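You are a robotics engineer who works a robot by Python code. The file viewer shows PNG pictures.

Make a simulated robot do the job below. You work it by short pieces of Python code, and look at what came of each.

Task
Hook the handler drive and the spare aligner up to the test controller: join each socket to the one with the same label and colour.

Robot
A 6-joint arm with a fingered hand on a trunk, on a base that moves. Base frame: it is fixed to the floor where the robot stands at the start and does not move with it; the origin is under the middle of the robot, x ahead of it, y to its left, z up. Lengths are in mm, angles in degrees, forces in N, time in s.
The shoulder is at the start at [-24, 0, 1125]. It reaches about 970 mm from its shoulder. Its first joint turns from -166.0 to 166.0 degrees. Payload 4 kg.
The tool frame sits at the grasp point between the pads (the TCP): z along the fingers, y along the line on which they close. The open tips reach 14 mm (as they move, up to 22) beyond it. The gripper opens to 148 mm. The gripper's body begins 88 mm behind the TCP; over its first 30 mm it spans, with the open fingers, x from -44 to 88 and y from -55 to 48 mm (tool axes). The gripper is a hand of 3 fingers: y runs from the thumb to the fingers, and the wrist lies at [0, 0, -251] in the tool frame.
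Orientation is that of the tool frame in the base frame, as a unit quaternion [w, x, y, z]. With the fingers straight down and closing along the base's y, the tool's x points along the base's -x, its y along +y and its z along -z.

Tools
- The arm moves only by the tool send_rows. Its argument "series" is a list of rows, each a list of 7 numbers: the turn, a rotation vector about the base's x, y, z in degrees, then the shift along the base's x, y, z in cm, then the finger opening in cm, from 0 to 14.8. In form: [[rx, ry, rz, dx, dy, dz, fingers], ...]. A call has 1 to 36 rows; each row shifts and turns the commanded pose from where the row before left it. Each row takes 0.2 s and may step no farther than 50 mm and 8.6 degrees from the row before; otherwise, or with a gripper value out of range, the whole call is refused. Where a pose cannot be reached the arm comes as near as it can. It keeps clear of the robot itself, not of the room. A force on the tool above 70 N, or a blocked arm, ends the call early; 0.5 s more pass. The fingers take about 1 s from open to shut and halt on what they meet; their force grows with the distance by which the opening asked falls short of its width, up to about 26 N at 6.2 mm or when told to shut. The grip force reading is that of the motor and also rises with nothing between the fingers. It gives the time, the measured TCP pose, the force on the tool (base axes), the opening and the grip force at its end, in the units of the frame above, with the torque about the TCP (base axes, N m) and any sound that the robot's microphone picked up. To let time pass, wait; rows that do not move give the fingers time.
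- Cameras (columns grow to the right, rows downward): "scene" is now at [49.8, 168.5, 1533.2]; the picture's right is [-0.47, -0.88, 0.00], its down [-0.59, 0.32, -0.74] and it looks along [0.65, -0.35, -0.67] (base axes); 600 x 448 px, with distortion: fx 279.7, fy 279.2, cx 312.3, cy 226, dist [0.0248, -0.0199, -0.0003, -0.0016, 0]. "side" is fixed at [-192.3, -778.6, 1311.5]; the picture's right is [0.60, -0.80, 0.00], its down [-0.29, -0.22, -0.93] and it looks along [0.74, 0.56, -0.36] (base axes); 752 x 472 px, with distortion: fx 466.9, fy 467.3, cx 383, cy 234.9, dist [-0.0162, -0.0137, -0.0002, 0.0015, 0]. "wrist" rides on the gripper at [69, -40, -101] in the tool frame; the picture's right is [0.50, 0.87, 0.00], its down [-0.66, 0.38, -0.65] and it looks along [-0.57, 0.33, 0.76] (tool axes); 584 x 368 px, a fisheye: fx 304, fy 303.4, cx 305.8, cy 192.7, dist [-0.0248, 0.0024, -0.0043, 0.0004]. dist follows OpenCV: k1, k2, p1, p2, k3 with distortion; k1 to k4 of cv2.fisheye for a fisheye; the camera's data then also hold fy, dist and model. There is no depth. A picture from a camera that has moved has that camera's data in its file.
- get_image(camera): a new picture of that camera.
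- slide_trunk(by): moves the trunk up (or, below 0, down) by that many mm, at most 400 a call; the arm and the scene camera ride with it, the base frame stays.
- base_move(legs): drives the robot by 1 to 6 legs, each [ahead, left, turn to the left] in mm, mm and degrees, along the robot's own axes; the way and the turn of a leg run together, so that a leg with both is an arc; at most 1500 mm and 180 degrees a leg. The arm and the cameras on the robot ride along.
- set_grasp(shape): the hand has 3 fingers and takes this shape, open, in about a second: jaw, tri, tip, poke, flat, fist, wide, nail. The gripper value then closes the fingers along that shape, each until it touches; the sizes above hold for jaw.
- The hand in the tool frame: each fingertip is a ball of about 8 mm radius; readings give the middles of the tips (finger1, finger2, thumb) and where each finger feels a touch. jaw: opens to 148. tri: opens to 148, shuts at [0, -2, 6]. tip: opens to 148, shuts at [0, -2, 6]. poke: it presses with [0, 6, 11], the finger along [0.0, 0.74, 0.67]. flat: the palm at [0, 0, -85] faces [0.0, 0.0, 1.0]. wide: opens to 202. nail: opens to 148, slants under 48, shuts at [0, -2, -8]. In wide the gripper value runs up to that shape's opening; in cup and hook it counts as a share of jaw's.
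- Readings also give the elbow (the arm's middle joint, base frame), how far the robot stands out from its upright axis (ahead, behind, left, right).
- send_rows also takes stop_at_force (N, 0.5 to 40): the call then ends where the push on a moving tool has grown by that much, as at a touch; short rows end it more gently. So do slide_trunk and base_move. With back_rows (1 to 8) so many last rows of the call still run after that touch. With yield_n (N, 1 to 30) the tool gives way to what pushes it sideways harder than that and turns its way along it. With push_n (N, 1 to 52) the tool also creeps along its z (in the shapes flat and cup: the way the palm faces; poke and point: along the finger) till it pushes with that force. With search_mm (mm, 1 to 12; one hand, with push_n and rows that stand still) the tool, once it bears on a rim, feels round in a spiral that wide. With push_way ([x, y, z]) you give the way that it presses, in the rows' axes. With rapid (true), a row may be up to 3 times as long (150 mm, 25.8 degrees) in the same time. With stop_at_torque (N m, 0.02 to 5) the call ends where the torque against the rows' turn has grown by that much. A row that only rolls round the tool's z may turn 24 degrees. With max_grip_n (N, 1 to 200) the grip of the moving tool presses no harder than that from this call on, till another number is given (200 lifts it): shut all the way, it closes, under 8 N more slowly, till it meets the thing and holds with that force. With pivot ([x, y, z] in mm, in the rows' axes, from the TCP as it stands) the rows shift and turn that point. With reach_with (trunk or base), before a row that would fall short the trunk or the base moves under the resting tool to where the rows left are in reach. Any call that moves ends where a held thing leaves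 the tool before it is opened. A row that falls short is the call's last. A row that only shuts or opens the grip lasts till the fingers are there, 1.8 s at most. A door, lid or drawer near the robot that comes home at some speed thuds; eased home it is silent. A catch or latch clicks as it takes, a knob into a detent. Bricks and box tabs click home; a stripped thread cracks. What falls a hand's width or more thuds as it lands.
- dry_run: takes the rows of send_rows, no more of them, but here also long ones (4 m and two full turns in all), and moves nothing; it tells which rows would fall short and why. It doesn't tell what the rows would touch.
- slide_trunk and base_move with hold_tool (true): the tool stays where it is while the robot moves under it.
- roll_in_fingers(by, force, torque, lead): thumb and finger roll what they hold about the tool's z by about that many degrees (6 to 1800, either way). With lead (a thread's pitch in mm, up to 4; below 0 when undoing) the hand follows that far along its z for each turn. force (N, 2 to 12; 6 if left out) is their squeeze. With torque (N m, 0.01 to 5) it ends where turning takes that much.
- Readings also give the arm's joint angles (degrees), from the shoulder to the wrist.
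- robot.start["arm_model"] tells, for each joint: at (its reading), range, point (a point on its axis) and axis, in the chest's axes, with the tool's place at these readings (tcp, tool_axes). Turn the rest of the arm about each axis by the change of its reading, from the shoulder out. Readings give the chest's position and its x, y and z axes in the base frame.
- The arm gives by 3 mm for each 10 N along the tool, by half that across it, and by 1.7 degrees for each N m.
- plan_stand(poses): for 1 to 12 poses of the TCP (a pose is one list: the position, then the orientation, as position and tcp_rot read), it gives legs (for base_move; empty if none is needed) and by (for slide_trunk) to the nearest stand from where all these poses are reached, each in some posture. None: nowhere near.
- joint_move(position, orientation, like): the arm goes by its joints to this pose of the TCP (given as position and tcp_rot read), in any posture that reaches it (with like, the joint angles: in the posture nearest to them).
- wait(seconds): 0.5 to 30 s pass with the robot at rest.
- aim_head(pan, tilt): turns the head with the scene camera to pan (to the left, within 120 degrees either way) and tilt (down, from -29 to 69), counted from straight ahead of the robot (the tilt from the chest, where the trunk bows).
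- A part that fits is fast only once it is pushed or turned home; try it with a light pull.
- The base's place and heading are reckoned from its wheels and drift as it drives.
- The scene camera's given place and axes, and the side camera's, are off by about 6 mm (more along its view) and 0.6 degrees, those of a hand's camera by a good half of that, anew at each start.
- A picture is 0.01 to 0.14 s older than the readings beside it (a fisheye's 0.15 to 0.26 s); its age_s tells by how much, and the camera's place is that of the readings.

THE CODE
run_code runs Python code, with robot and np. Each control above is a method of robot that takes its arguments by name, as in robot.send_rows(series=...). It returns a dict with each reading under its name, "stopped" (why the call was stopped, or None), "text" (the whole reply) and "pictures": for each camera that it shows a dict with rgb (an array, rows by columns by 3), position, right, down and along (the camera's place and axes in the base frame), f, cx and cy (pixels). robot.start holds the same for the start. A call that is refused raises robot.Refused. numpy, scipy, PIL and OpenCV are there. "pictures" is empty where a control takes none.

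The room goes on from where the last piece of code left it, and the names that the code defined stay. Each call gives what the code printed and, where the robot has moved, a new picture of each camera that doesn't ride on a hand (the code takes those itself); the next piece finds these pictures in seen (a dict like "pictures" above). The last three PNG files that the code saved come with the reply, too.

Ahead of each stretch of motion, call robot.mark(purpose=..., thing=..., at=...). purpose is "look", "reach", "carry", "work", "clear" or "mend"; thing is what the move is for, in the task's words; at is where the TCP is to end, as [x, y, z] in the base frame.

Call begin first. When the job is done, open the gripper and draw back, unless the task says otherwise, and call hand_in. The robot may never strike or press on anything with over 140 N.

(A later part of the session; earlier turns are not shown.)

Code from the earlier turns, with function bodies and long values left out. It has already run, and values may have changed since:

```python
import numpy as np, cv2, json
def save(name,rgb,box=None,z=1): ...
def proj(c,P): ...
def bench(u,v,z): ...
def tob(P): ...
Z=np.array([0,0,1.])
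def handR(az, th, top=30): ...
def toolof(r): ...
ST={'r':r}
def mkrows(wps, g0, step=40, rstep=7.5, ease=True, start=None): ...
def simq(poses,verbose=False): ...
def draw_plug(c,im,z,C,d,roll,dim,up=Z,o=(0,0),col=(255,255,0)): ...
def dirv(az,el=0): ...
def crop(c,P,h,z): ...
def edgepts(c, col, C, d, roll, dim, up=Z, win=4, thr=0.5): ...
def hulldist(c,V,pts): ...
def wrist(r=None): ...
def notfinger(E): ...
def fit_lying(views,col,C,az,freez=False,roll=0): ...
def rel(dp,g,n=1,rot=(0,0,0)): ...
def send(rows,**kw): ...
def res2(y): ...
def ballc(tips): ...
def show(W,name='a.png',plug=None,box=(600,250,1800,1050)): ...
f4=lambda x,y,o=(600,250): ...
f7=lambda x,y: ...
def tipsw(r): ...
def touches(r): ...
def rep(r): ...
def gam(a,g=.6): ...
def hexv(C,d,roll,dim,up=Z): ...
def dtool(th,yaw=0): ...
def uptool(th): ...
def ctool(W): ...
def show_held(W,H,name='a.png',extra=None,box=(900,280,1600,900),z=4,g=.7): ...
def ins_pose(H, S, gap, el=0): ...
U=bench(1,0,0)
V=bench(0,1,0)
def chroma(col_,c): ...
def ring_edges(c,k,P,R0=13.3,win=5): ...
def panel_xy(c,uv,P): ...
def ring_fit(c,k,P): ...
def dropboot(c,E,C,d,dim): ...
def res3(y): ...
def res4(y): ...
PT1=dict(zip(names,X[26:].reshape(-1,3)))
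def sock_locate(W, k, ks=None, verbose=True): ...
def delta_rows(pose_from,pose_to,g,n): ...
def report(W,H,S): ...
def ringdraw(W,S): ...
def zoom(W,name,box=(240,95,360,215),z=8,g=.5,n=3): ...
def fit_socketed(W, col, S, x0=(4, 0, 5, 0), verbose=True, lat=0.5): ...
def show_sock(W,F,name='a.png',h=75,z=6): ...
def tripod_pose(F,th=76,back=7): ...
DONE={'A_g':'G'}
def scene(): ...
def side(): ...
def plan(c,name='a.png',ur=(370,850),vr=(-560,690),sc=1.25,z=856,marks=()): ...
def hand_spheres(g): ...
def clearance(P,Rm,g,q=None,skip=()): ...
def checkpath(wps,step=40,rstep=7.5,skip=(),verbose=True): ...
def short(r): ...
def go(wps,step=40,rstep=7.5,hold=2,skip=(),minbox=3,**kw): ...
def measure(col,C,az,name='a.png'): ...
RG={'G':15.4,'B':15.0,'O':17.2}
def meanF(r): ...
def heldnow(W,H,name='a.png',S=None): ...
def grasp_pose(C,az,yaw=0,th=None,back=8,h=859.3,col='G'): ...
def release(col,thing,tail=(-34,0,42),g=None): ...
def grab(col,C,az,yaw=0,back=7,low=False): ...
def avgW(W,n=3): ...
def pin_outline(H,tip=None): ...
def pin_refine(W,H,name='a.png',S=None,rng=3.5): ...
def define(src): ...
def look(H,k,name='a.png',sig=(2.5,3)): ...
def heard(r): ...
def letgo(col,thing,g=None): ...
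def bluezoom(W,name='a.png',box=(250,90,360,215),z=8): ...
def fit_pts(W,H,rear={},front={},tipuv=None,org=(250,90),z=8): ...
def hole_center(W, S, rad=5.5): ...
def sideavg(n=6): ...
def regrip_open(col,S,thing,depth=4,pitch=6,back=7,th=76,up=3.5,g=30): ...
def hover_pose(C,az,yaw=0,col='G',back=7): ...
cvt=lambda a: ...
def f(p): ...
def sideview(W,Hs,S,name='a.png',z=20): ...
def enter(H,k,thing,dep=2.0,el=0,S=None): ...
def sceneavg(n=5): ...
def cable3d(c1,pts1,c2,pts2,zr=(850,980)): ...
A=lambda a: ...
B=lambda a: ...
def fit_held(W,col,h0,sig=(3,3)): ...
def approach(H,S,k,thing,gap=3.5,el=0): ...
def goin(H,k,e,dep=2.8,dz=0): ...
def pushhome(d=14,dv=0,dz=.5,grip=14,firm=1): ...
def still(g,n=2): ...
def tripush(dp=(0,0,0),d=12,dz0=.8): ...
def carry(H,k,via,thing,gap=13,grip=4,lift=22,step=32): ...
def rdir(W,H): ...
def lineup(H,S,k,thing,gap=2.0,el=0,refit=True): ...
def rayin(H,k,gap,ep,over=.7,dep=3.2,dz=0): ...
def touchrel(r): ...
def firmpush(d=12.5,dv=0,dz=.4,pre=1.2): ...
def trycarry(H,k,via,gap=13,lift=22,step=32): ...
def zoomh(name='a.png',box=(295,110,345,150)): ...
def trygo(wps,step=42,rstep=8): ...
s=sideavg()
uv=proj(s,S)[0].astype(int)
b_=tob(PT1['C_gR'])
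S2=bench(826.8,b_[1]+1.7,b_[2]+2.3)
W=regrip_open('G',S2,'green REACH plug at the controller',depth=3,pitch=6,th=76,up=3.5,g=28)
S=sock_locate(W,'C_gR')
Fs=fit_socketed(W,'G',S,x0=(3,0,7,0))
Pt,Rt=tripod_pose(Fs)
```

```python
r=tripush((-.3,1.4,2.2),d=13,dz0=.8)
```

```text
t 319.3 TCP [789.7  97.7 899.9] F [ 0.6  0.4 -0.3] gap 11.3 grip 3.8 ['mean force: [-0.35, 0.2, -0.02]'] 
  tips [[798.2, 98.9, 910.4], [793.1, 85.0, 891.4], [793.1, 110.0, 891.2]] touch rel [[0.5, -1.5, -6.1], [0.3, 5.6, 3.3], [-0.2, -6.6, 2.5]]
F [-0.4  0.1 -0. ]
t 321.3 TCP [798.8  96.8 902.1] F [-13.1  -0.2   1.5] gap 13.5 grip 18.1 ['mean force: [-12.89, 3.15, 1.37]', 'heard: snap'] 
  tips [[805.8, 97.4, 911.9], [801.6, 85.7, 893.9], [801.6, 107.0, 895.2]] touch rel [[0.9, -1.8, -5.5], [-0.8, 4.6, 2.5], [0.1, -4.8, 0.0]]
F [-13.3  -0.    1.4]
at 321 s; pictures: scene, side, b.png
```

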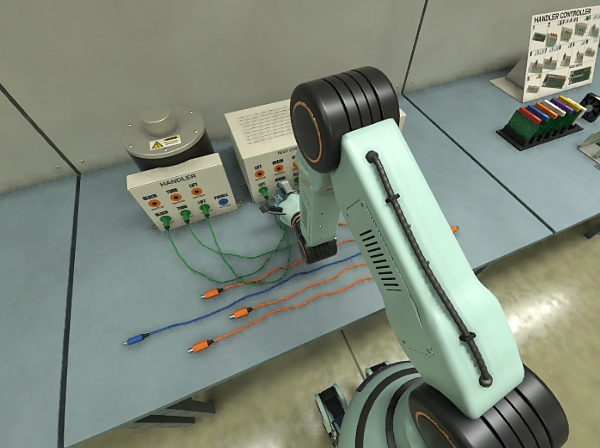

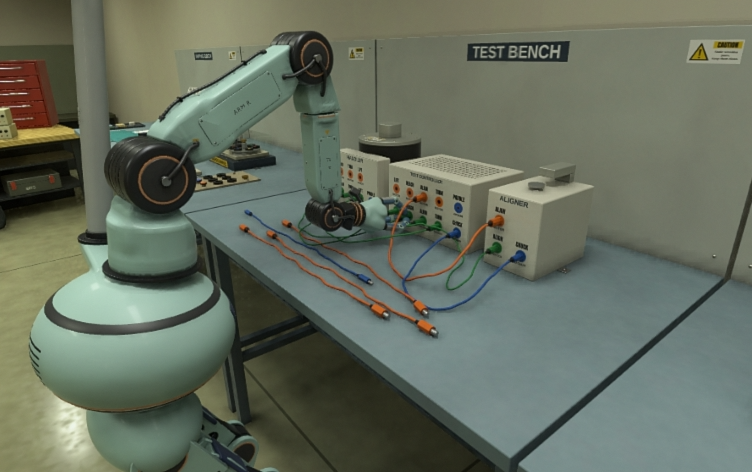

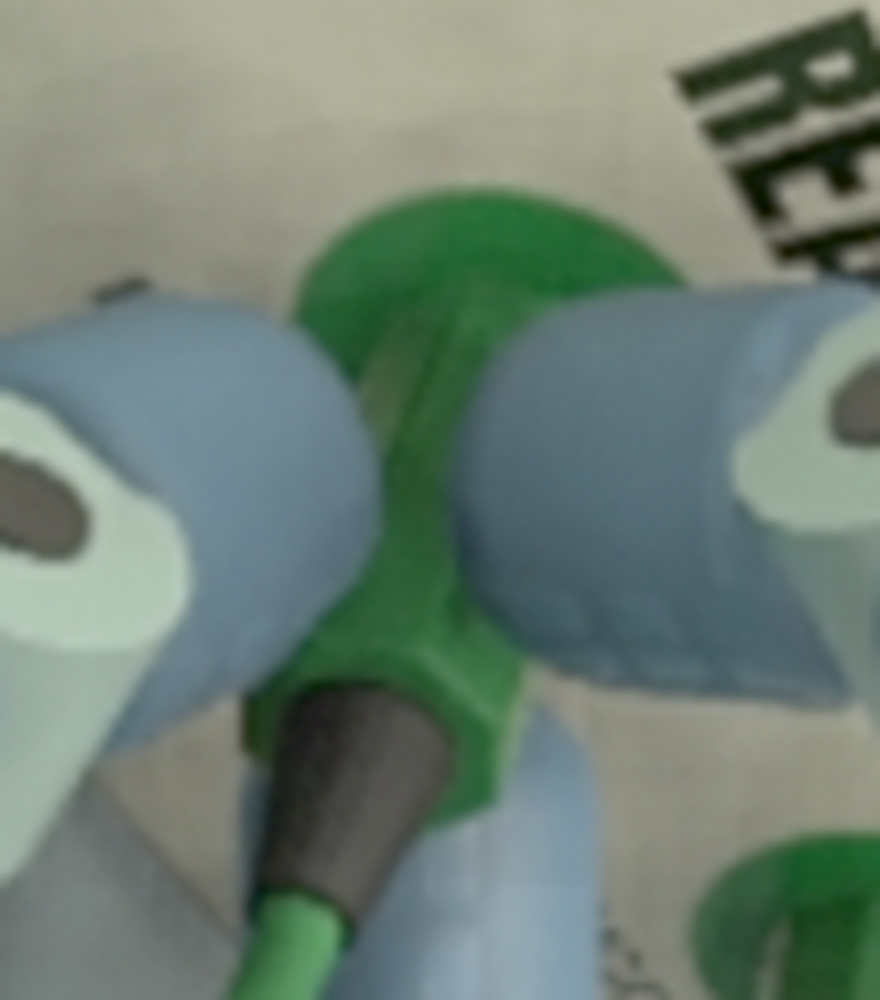

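```python
DONE['C_gR']='G'
c=sceneavg(); plan(c,'a.png'); s=sideavg(); plan(s,'b.png'); save('c.png',cv2.resize(s['rgb'][170:350,220:460],None,fx=5,fy=5,interpolation=cv2.INTER_CUBIC))
p,res,n=fit_lying([c],'O',bench(587,359,858.8),90); print(tob(p[:3]),p[3],res,n); C,az=p[:3],p[3]
```

```text
[587.3 358.1 858.8] 91.9316339308944 0.2886429103660362 [25]
at 321 s; pictures: a.png, b.png, c.png
```

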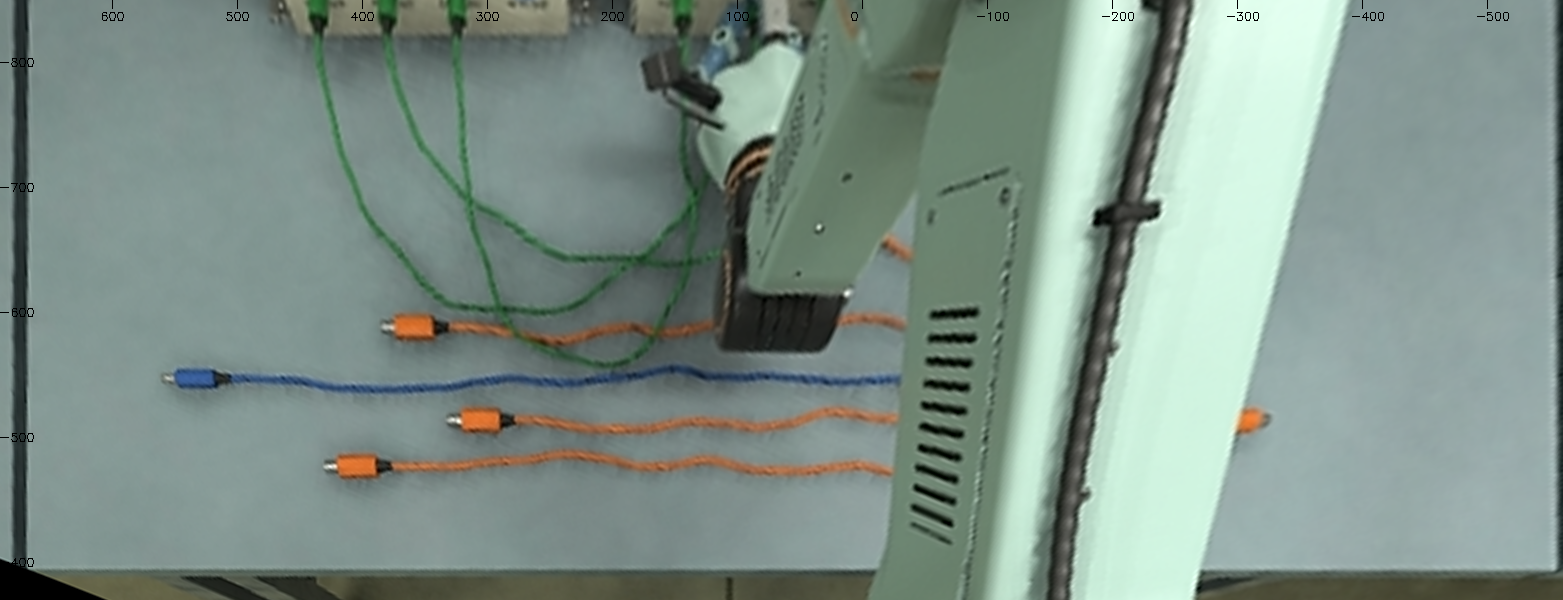

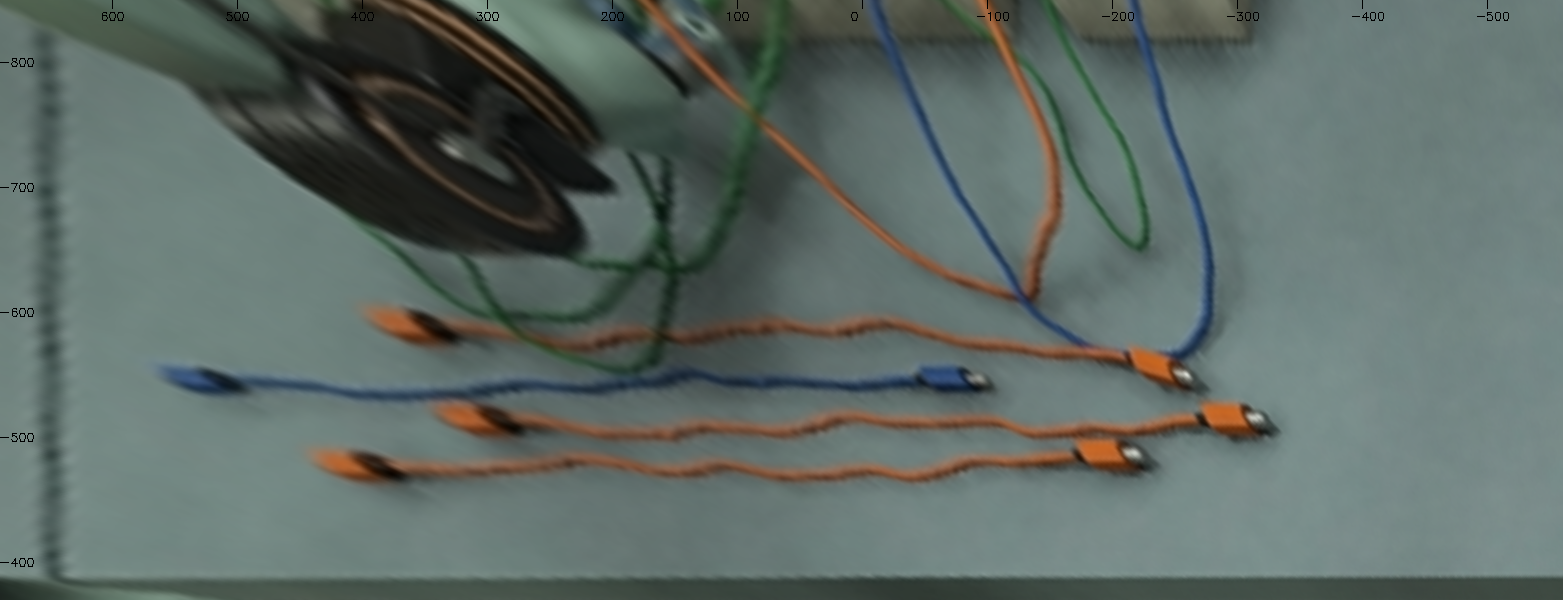

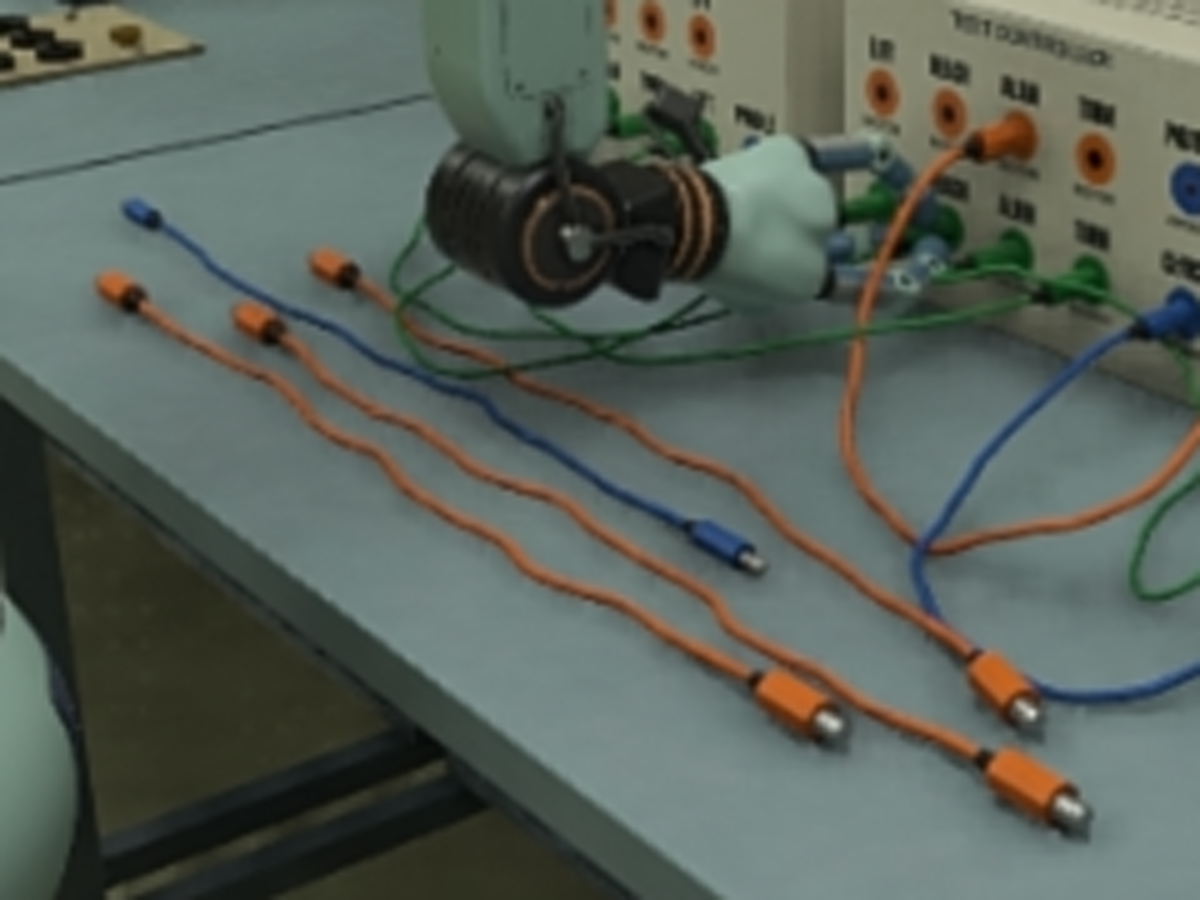

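```python
C=bench(553,-243,858.8); az=-107
p,res,n=fit_lying([s],'O',C,az); print(tob(p[:3]),p[3],res,n)
ph,Rh=hover_pose(C,az,0,'O',back=7.5); g=32
wps=[(bench(745,97,945),handR(-4,64),g),(bench(700,55,990),handR(-35,54),g),(bench(625,-80,985),handR(-75,53),g),(bench(566,-192,925),handR(-103,55),g),(ph,Rh,g)]
p0,R0=toolof(ST['r']); rows,poses=mkrows(wps,28,42,8,start=(p0-U*22,R0)); print(simq(poses,True))
```

```text
[ 551.8 -244.2  858.8] -105.55701950552681 0.4198507462780512 [21]
[[ -7.6  41.3 131.1   8.9 -71.7  59.    0.    7.3]
 [ -9.4  31.7 134.8  14.1 -58.9  57.    0.   12.9]
 [-13.3  27.2 135.6  26.8 -53.6  53.7   0.   12.6]
 [-16.1  23.6 135.   40.1 -49.4  48.4   0.   13.3]
 [-17.7  21.  133.6  53.5 -46.5  41.7   0.   13.4]
 [-18.5  19.6 131.8  66.3 -45.4  34.8   0.   12.8]
 [-19.   19.6 130.5  76.1 -47.1  31.6   0.    9.8]
 [-18.3  19.9 129.7  83.2 -49.5  30.7   0.    7.1]
 [-16.5  20.2 129.1  89.  -51.4  30.3   0.    5.8]
 [-13.9  20.5 128.3  93.9 -53.   30.    0.    4.9]
 [-10.7  21.  127.3  98.4 -54.3  29.8   0.    4.5]
 [ -7.4  21.9 126.  102.5 -55.8  29.8   0.    4. ]
 [ -3.5  24.2 125.  104.8 -57.   31.7   0.    3.9]
 [  0.8  27.7 123.4 106.4 -57.7  34.3   0.    4.4]
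 [  5.   32.3 120.  108.7 -58.5  36.1   0.    4.6]
 [  8.3  37.4 116.5 109.2 -58.2  37.9   0.    5.1]
 [  9.6  40.2 114.7 109.  -57.8  38.9   0.    2.8]]
True
at 321 s; pictures: none, as the robot has not moved
```

```python
r=letgo('G','green REACH plug at the controller'); rep(r)
robot.mark(purpose='reach',thing='right plug of the orange REACH lead',at=[float(a) for a in grasp_pose(C,az,0,back=7.5,col='O')[0]])
if trygo(wps):
    r=go(wps,step=42,rstep=8); C2,az2=measure('O',C,az); az2=(az2+180)%360-180; save('c.png',ST['W']['rgb'],None,2)
    footprint(ST['W'],'O',C2,az2,0,name='b.png',back=7.5)
```

```text
t 322.6 TCP [779.3  95.7 901.1] F [ 0.3  0.3 -0.6] gap 29.5 grip 0.1 [] 
  tips [[789.8, 95.6, 921.4], [782.1, 76.5, 888.4], [781.6, 114.2, 889.6]] touch rel [None, None, None]
True every row is in reach
fingertips at the last pose, as now be
17 rows {'box': (38.2, 'row', 0, np.int64(0)), 'table': (14.3, 'row', 16, np.int64(10)), 'plug': (11.8, 'row', 0, np.int64(10), 'C_gR')} J4 9.0 109.0 J5 -46.0 J6 30.0 59.0 maxstep 13.0
t 326.4 TCP [ 560.  -216.4  889.1] F [-0.8  0.   0.3] gap 32.5 grip 0.1 ['mean force: [0.19, -0.31, -0.53]'] 
plug [ 553.  -238.5  858.8] -106.4 moved [-0.   4.5 -0. ] n 96 res 0.22
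at 326 s; pictures: scene, side, a.png, c.png, b.png
```

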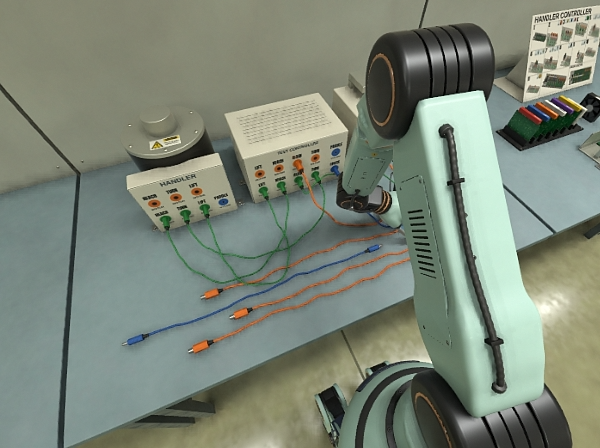

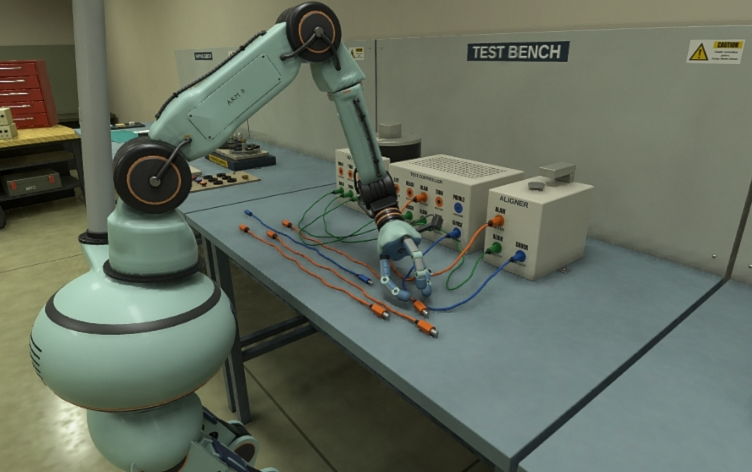

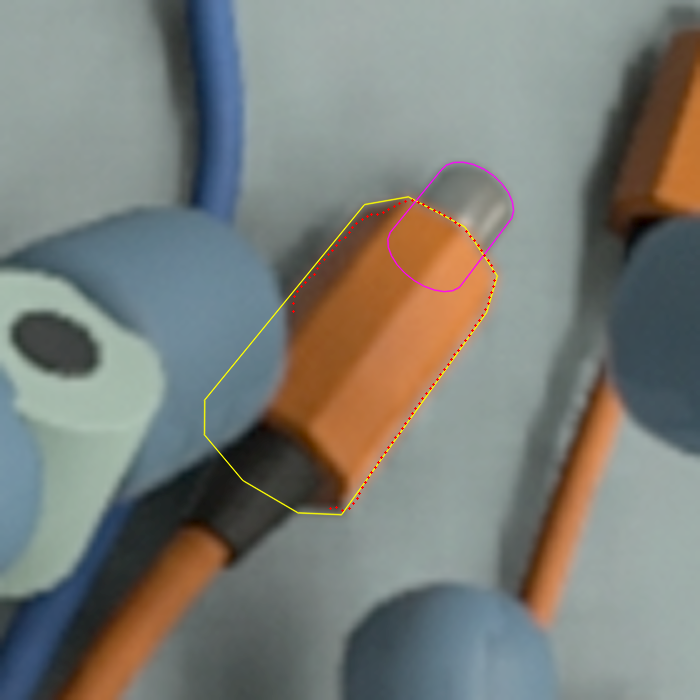

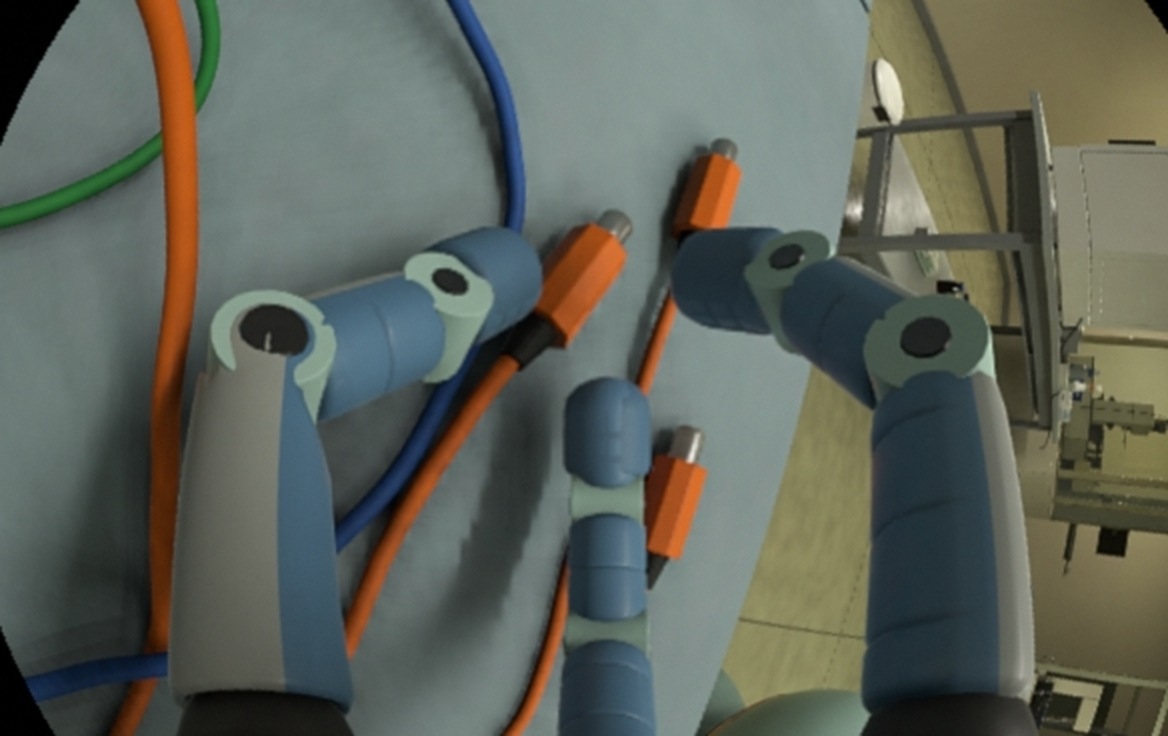

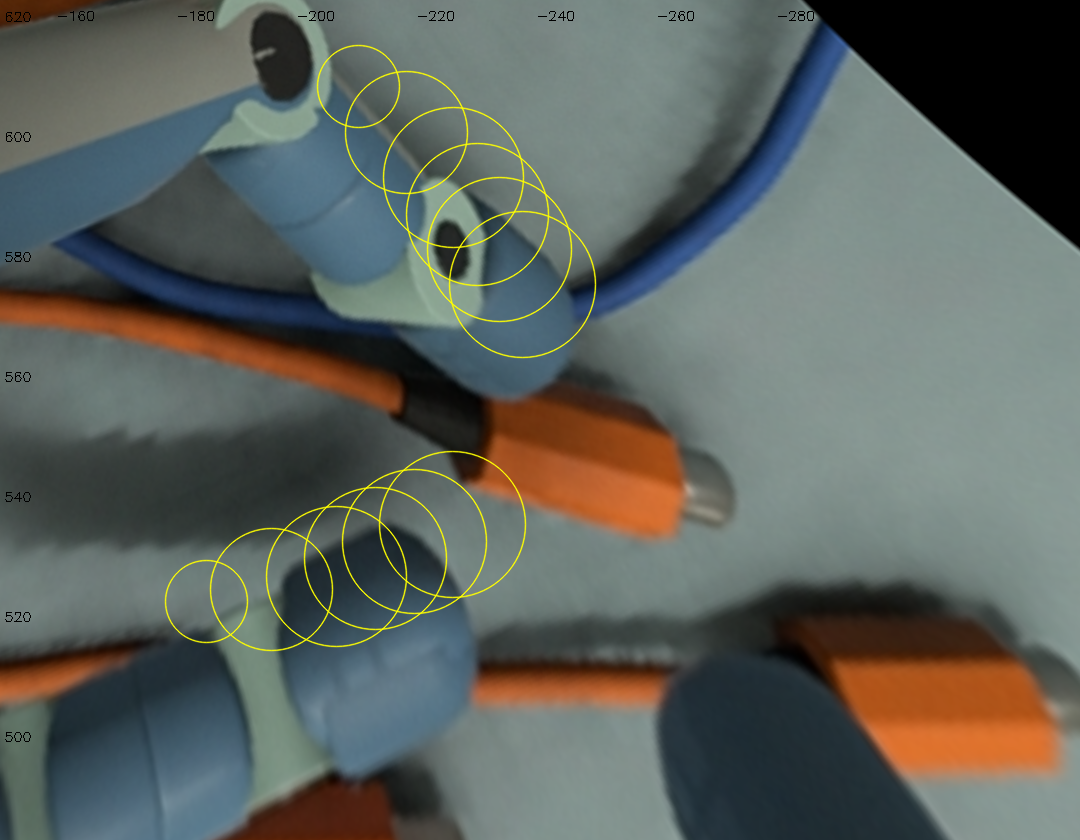

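```python
define('''
def grab2(col,C,az,g,yaw=0,back=7.5,pre=3.3,th=55,off=0,grip=3):
    pg,Rg=grasp_pose(C,az,yaw,th=th,col=col,back=back); p0,R0=ST['pose']; rise=(8+g/2-RG[col])/2*np.sin(np.radians(th))
    d=pg+Z*(rise-2.4)+off*dirv(az+yaw+90)-p0; rv=np.degrees(Rot.from_matrix(Rg@R0.T).as_rotvec()); n=1 if np.linalg.norm(rv)<9 else 2
    r=send(rel(np.r_[d[:2]*.75,d[2]*.3],g,n,rv*.8)+rel(np.r_[d[:2]*.25,d[2]*.3],g,1,rv*.2)+rel((0,0,d[2]*.4),g,2)+still(g,2))
    for i in range(3):
        Fz=meanF(r)[2]
        if Fz>1.2: break
        r=send(rel(-Z*1.5,g,1)+still(g,2))
    rep(r); dz=float(np.clip(-(rise-1.3)-(pre-Fz)/1.7,-6,1)); gs=GSHUT[col]; print('rise',round(rise,1),'dz',round(dz,1))
    r=send(rel(Z*dz*.4,gs)+rel(Z*dz*.35,gs)+rel(Z*dz*.25,gs)+still(gs,3),max_grip_n=grip); rep(r)
    W=wrist(); ST['W']=W; H=fit_held(W,col,[back+2,0,-2,th,-yaw*.7,0],sig=(2,6)); show_held(W,H,'a.png'); ST['H']=H; save('c.png',W['rgb'],None,2)
    return H
''')
print(RG)
H=grab2('O',C2,az2,38,back=7.5,pre=3.0,off=.8,grip=4)
```

```text
{'G': 15.4, 'B': 15.0, 'O': 17.2}
t 328.1 TCP [ 559.4 -231.3  872.8] F [ 2.2 -0.9  7.4] gap 37.9 grip 0.1 ['mean force: [1.88, -1.36, 6.8]'] 
  tips [[553.1, -250.3, 891.4], [537.2, -222.6, 858.3], [582.2, -234.2, 859.6]] touch rel [None, [-3.4, 1.1, -9.2], [-3.1, -4.3, -9.7]]
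rise 4.0 dz -0.5
t 329.4 TCP [ 557.5 -231.7  870.5] F [ 0.5  0.  -0.3] gap 13.4 grip 3.0 ['mean force: [0.78, 0.27, 0.17]'] 
  tips [[554.3, -239.4, 876.8], [543.2, -229.2, 862.6], [570.9, -236.4, 860.2]] touch rel [None, [5.4, -2.2, -0.8], [-7.3, 0.2, 0.9]]
held [10.3 -3.3 -3.4 43.8 13.2  4.7] n 71 res [0.7 0.6 0.8]
at 329 s; pictures: scene, side, a.png, c.png
```

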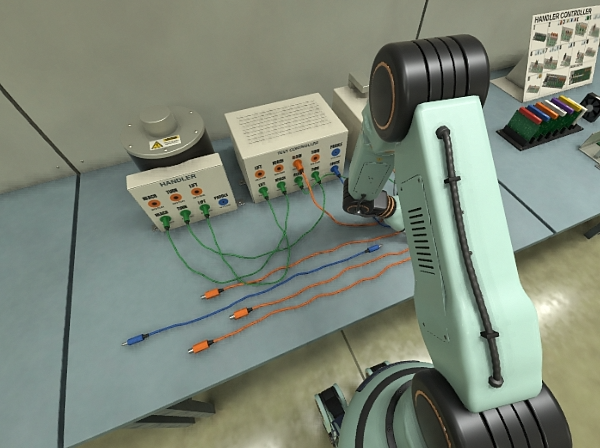

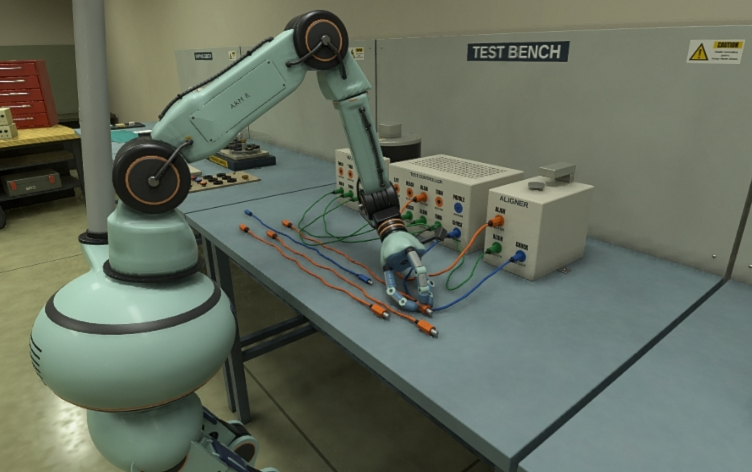

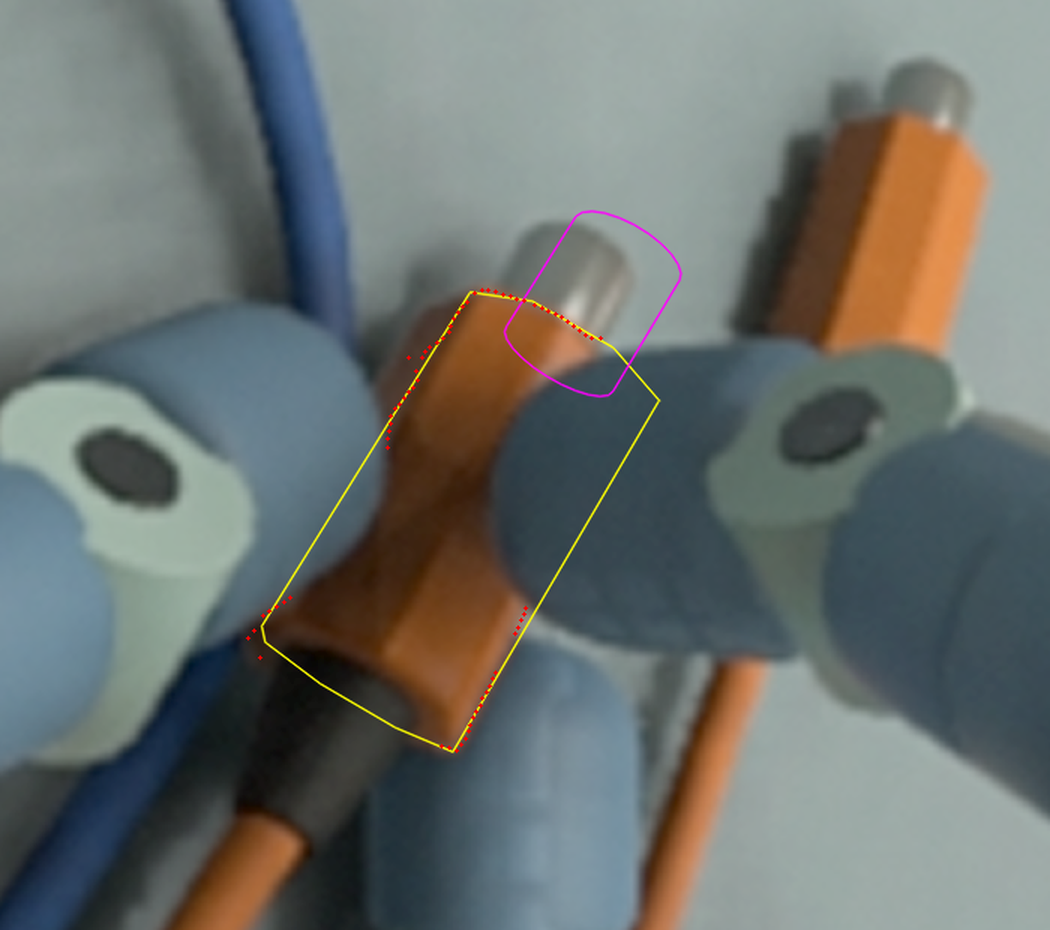

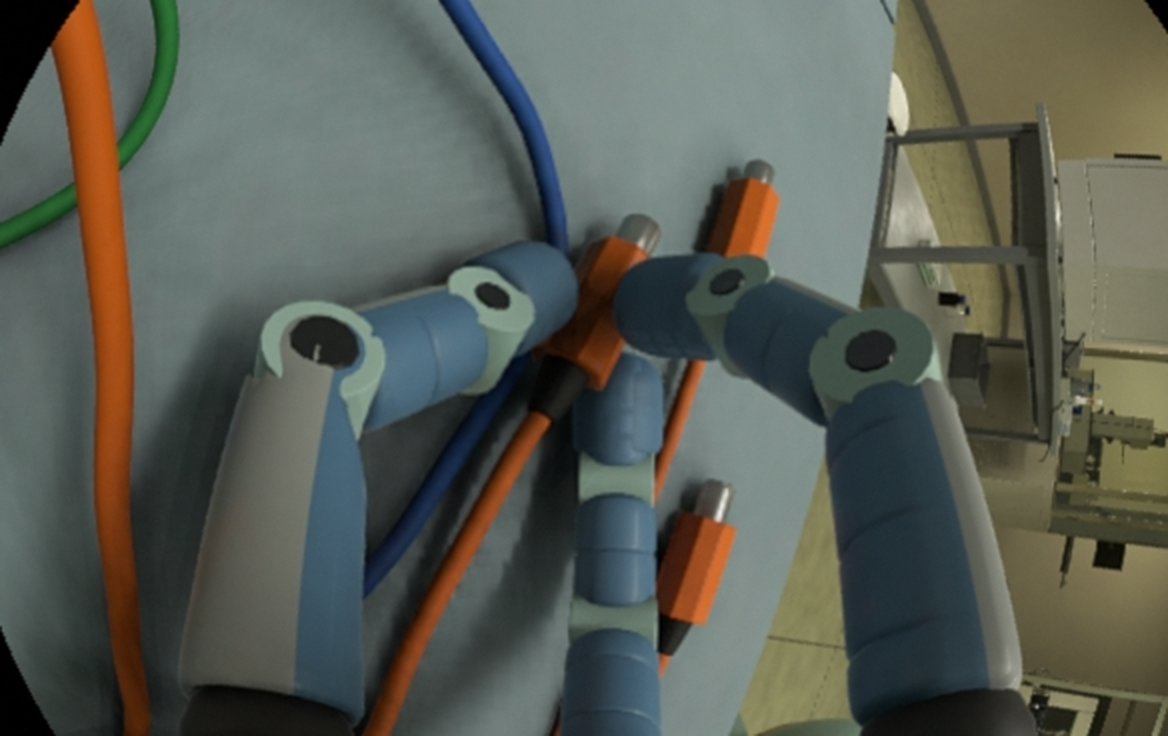

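```python
robot.mark(purpose='carry',thing='orange REACH plug to the controller',at=[float(a) for a in PT1['C_oR']-U*33+Z*12])
r=send(rel(Z*8,8,1)+rel(Z*16+V*2,8,1)+rel(Z*6+V*2,8,1)+still(8,1),max_grip_n=5); rep(r)
W=avgW(wrist()); H=fit_held(W,'O',[10,0,-2,54,2,0],sig=(1.5,2.5)); show_held(W,H,'a.png'); save('c.png',W['rgb'],None,2)
```

```text
t 330.7 TCP [ 556.7 -227.3  899.1] F [ 0.7  0.8 -0.3] gap 13.8 grip 4.6 [] 
  tips [[554.9, -235.3, 905.4], [542.4, -224.8, 891.1], [570.3, -231.2, 889.6]] touch rel [[-1.6, -1.5, -6.9], [4.6, -0.9, -0.3], [-6.5, -0.1, -0.4]]
held [10.2  0.  -0.  60.7  6.3 -0.2] n 62 res [0.5 0.5 0.5]
at 331 s; pictures: scene, side, a.png, c.png
```

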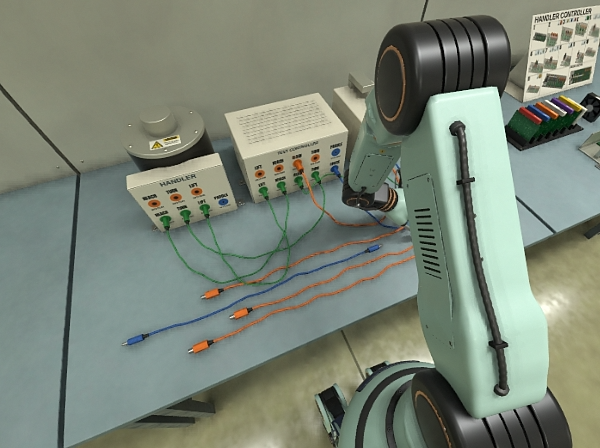

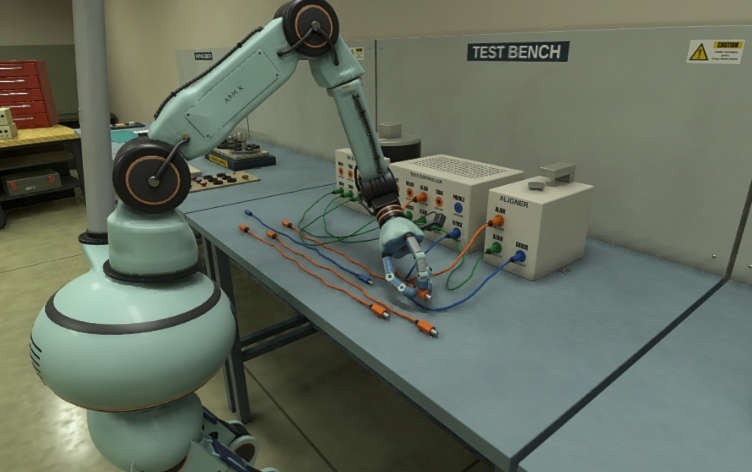

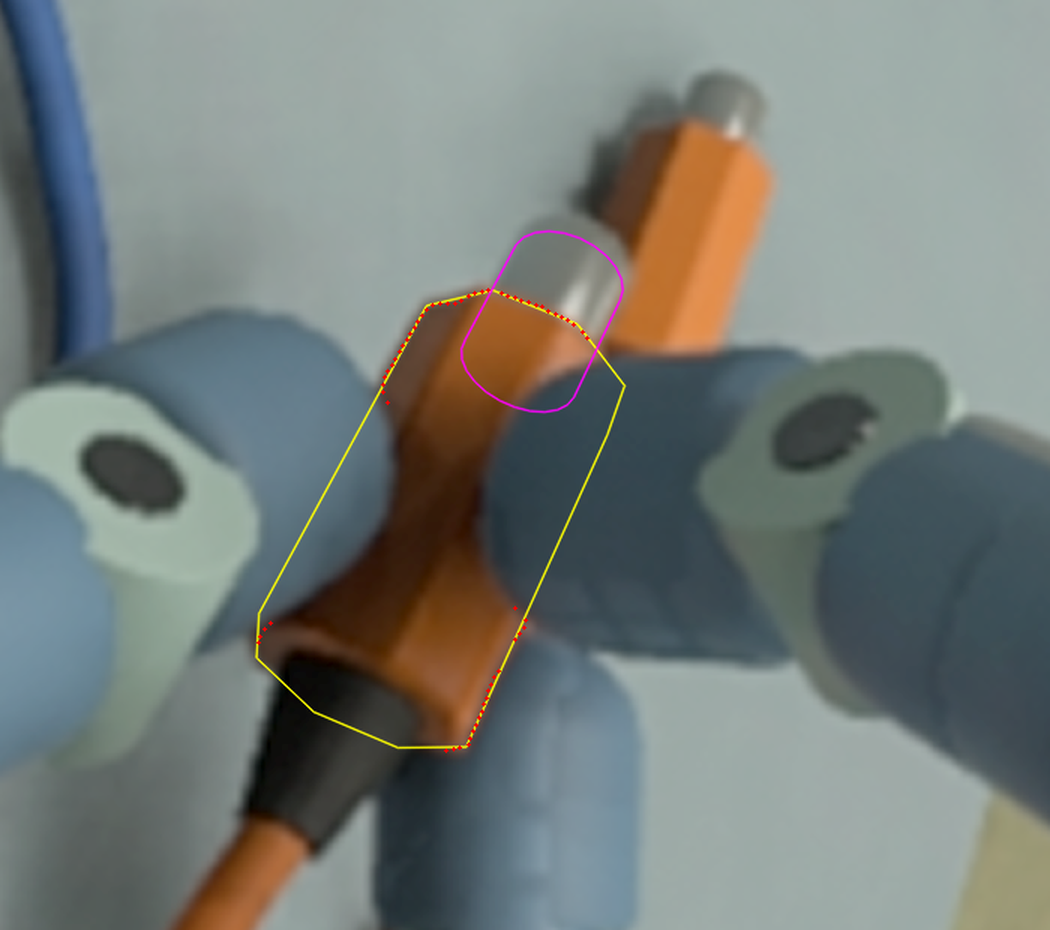

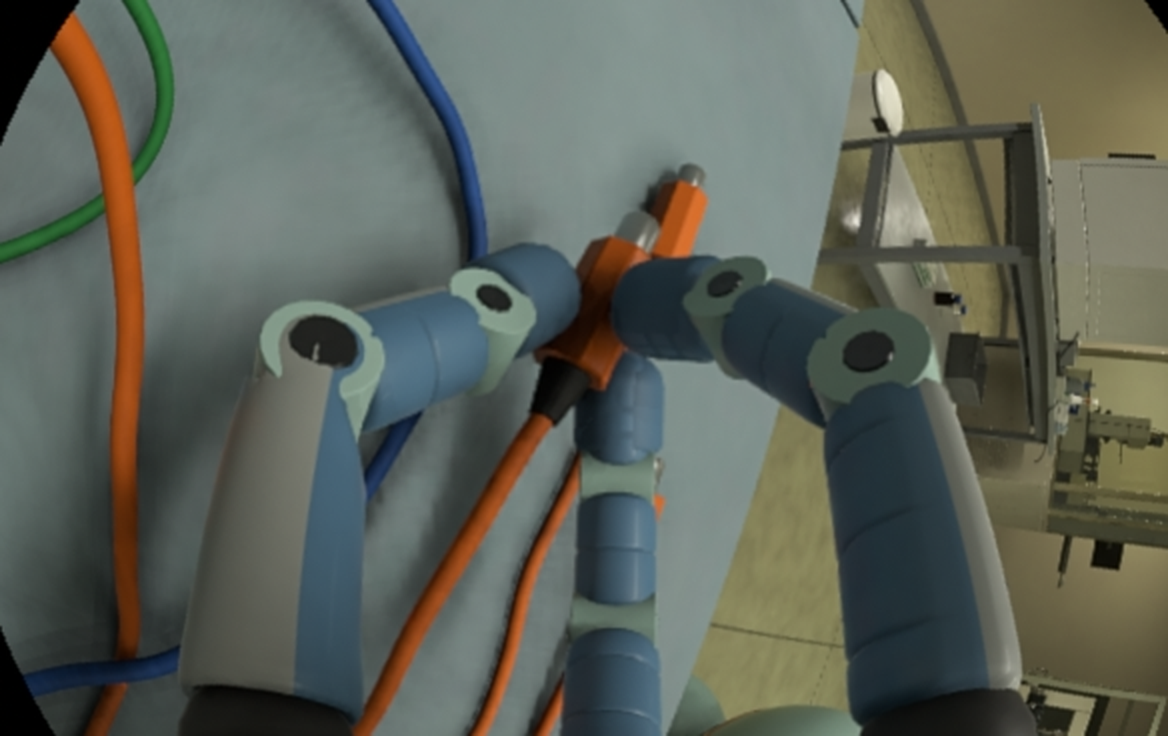

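```python
define('''
def fit_joint(W,H,name='b.png',S=None,win=4.0,sig=(5,5)):
    col=H['col']; dim=DIM[col]; c=ctool(W); pin=W['tips'][1:].mean(0); lat=np.cross(TOP,ZT); pin=pin-lat*(pin@lat-PINLAT)*.7; up=uptool(52); h0=H['h'].copy(); E=H['E']; img=W['rgb'].astype(float)
    an=np.linspace(0,2*np.pi,32,endpoint=False)
    def mk(h):
        d=dtool(h[3],h[4]); dd,aa,bb=frame(d,up); C=pin+dd*h[0]+aa*h[1]+bb*h[2]; return {'h':h,'C':C,'d':d,'col':col,'tip':C+d*(dim[0]/2+dim[2]),'front':C+d*dim[0]/2,'E':E}
    def pinv(Hh):
        d,a,b=frame(Hh['d'],up); ring=dim[3]*(np.cos(an)[:,None]*a+np.sin(an)[:,None]*b); return np.vstack([Hh['tip']+ring,Hh['tip']+ring-d*dim[2]])
    at=lambda xy:np.stack([map_coordinates(img[...,j],[xy[:,1],xy[:,0]],order=1) for j in range(3)],1); h=h0
    for w in(win,2.0):
        P,N=pin_outline(mk(h)); ts=np.arange(-w,w+.01,.2); Q=[]
        for p,n in zip(P,N):
            L=p+ts[:,None]*n; i,o=at(L-n*.8),at(L+n*.8); sat=(i.max(1)-i.min(1))/(i.max(1)+10); i2=at(L-n*2.2); sat2=(i2.max(1)-i2.min(1))/(i2.max(1)+10)
            sc=np.linalg.norm(i-o,axis=1)*(sat2<.3)*(i2.max(1)>45)*((i2[:,2]-i2[:,0])/(i2.sum(1)+30)<.05)*((o[:,2]-o[:,0])/(o.sum(1)+30)<.05); j=sc.argmax()
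            if sc[j]>14 and 0<j<len(ts)-1: Q.append(L[j])
        Q=np.array(Q)
        if len(Q)<6: print('no pin edges'); return H
        def f(h):
            Hh=mk(h); return np.r_[hulldist(c,hexv(Hh['C'],Hh['d'],h[5],dim,up),E[:,:2])/.7,hulldist(c,pinv(Hh),Q)/.6,h[1]/.4,(h[2]+1.5)/3,(h[3]-h0[3])/sig[0],(h[4]-h0[4])/sig[1],(h[5]-h0[5])/10]
        so=least_squares(f,h,loss='soft_l1' if w>2.5 else 'cauchy'); h=so.x
    H=mk(h); H['tip0']=H['tip']; print('joint',h,'npin',len(Q),'pin res',np.median(np.abs(so.fun[len(E):len(E)+len(Q)]*.6)).round(2),'body res',np.median(np.abs(so.fun[:len(E)]*.7)).round(2))
    z=12; o=proj(CT,H['tip'])[0].astype(int)-[40,35]; im=gam(cv2.resize(W['rgb'][o[1]:o[1]+75,o[0]:o[0]+80],None,fx=z,fy=z,interpolation=cv2.INTER_CUBIC),.7)
    pl_(im,cv2.convexHull(proj(CT,hexv(H['C'],H['d'],h[5],dim,up)).astype(np.float32))[:,0],z,(255,255,0),o=o); pl_(im,cv2.convexHull(proj(CT,pinv(H)).astype(np.float32))[:,0],z,(255,0,255),o=o)
    for q in Q: cv2.circle(im,tuple(np.round((q-o+.5)*z-.5).astype(int).tolist()),2,(255,0,0),-1)
    if S is not None:
        a2=np.linspace(0,2*np.pi,50); report(W,H,S)
        for rad in(RR,dim[3]): pl_(im,proj(W,S+rad*(np.cos(a2)[:,None]*V+np.sin(a2)[:,None]*Z)),z,(0,255,255),o=o)
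    save(name,im); return H
''')
Hj=fit_joint(W,H)
via=[(bench(582,-165,1000),handR(-84,55)),(bench(650,-40,1050),handR(-48,54)),(bench(722,72,1015),handR(-14,55))]
print(trycarry(Hj,'C_oR',via,lift=25))
```

```text
joint [10.6 -1.7 -2.  54.9 11.5  0.6] npin 48 pin res 0.28 body res 0.29
18 rows {'box': (29.6, 'row', 17, np.int64(0)), 'table': (48.1, 'row', 0, np.int64(20)), 'plug': (32.7, 'row', 17, np.int64(12), 'C_oA')} J4 35.0 109.0 J5 -36.0 J6 23.0 44.0 maxstep 11.0
True every row is in reach
fingertips at the last pose, as now bent (base frame): [[785.0, -94.0, 983.0], [773.0, -105.0, 969
True
at 331 s; pictures: scene, side, b.png
```

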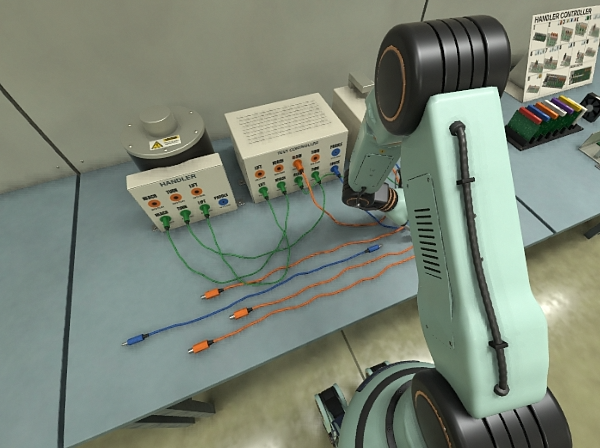

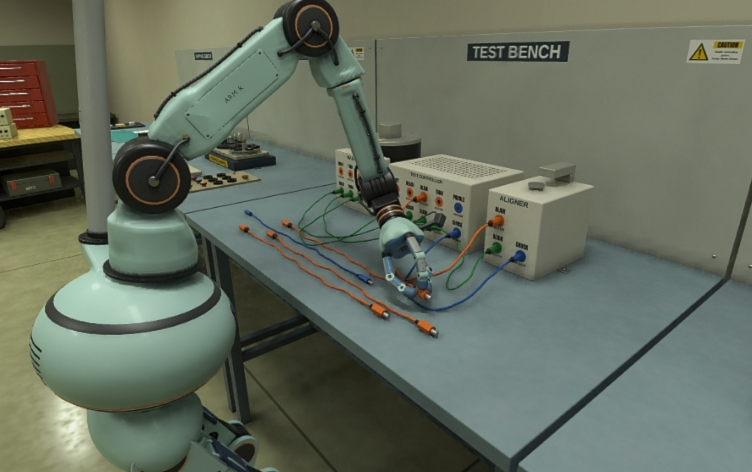

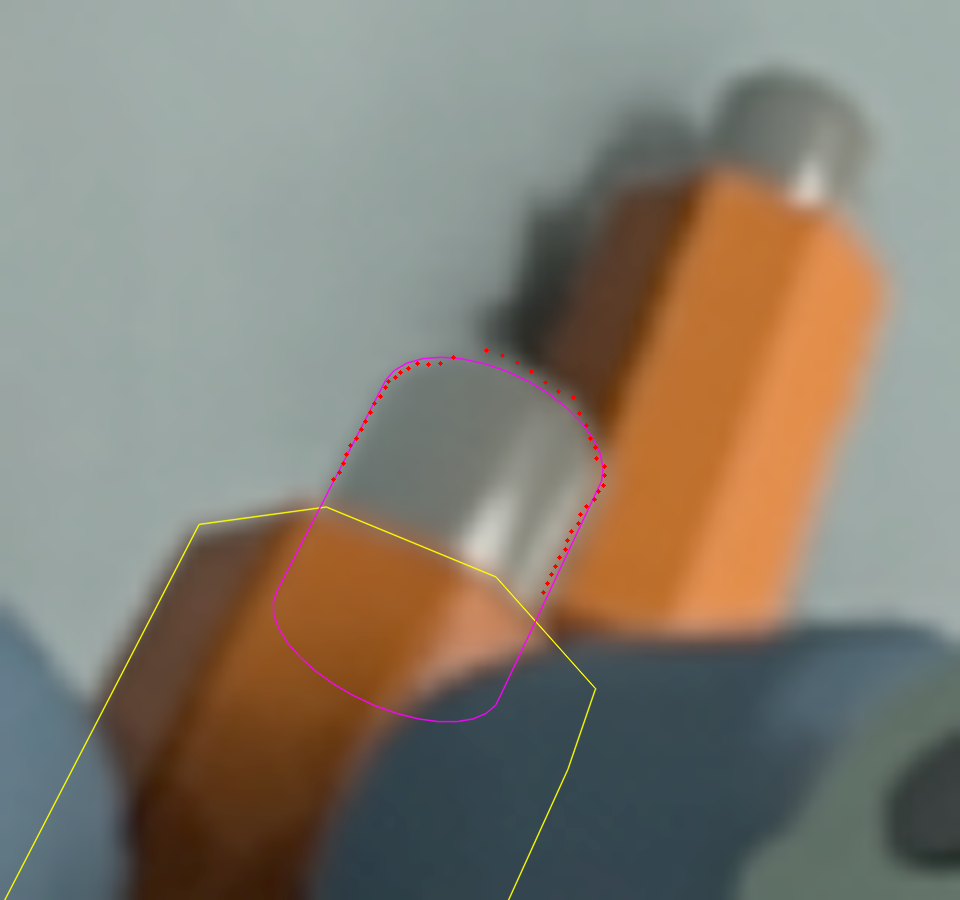

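```python
H,S=carry(Hj,'C_oR',via,'orange REACH plug to the controller',gap=13,grip=7,lift=25,step=34)
Hj=fit_joint(ST['W'],fit_held(ST['W'],'O',H['h']*[1,0,1,1,1,0],sig=(2,2)),'c.png',S)
```

```text
18 rows {'box': (29.6, 'row', 17, np.int64(0)), 'table': (49.1, 'row', 0, np.int64(20)), 'plug': (32.7, 'row', 17, np.int64(12), 'C_oA')} J4 35.0 109.0 J5 -36.0 J6 23.0 44.0 maxstep 11.0
t 334.9 TCP [778.2  98.8 978.5] F [-0.8  0.   0.6] gap 13.2 grip 6.5 ['mean force: [0.78, 0.03, -0.45]'] 
  tips [[786.1, 97.6, 984.3], [777.2, 84.7, 969.9], [781.6, 111.5, 969.3]] touch rel [[1.7, -1.3, -7.6], [1.3, 5.0, 0.2], [-0.6, -6.1, -0.5]]
rings [('C_oL', 37), ('C_oR', 56), ('C_gL', 43)] shift [0.1 0.7 2.1] socket [827.   95.7 965.3]
held [10.1 -0.2 -1.3 61.8  7.1  2.2] n 61 res [0.4 0.4 0.4]
tip-socket [-12.8  -0.9  -1.3] axis [56.7 -4.1 -7. ]
pin shift px 1.5 -1.25 score 3.5
tip-socket [-12.   -0.9  -0.7] axis [56.7 -4.1 -7. ]
held [10.1 -0.1 -1.2 62.   6.9  2.2] n 62 res [0.4 0.4 0.4]
joint [10.3 -1.  -2.6 57.5  9.4 -2.6] npin 34 pin res 0.12 body res 0.17
tip-socket [-12.3  -0.4   0.1] axis [57.2 -2.  -2.7]
at 335 s; pictures: scene, side, a.png, b.png, c.png
```

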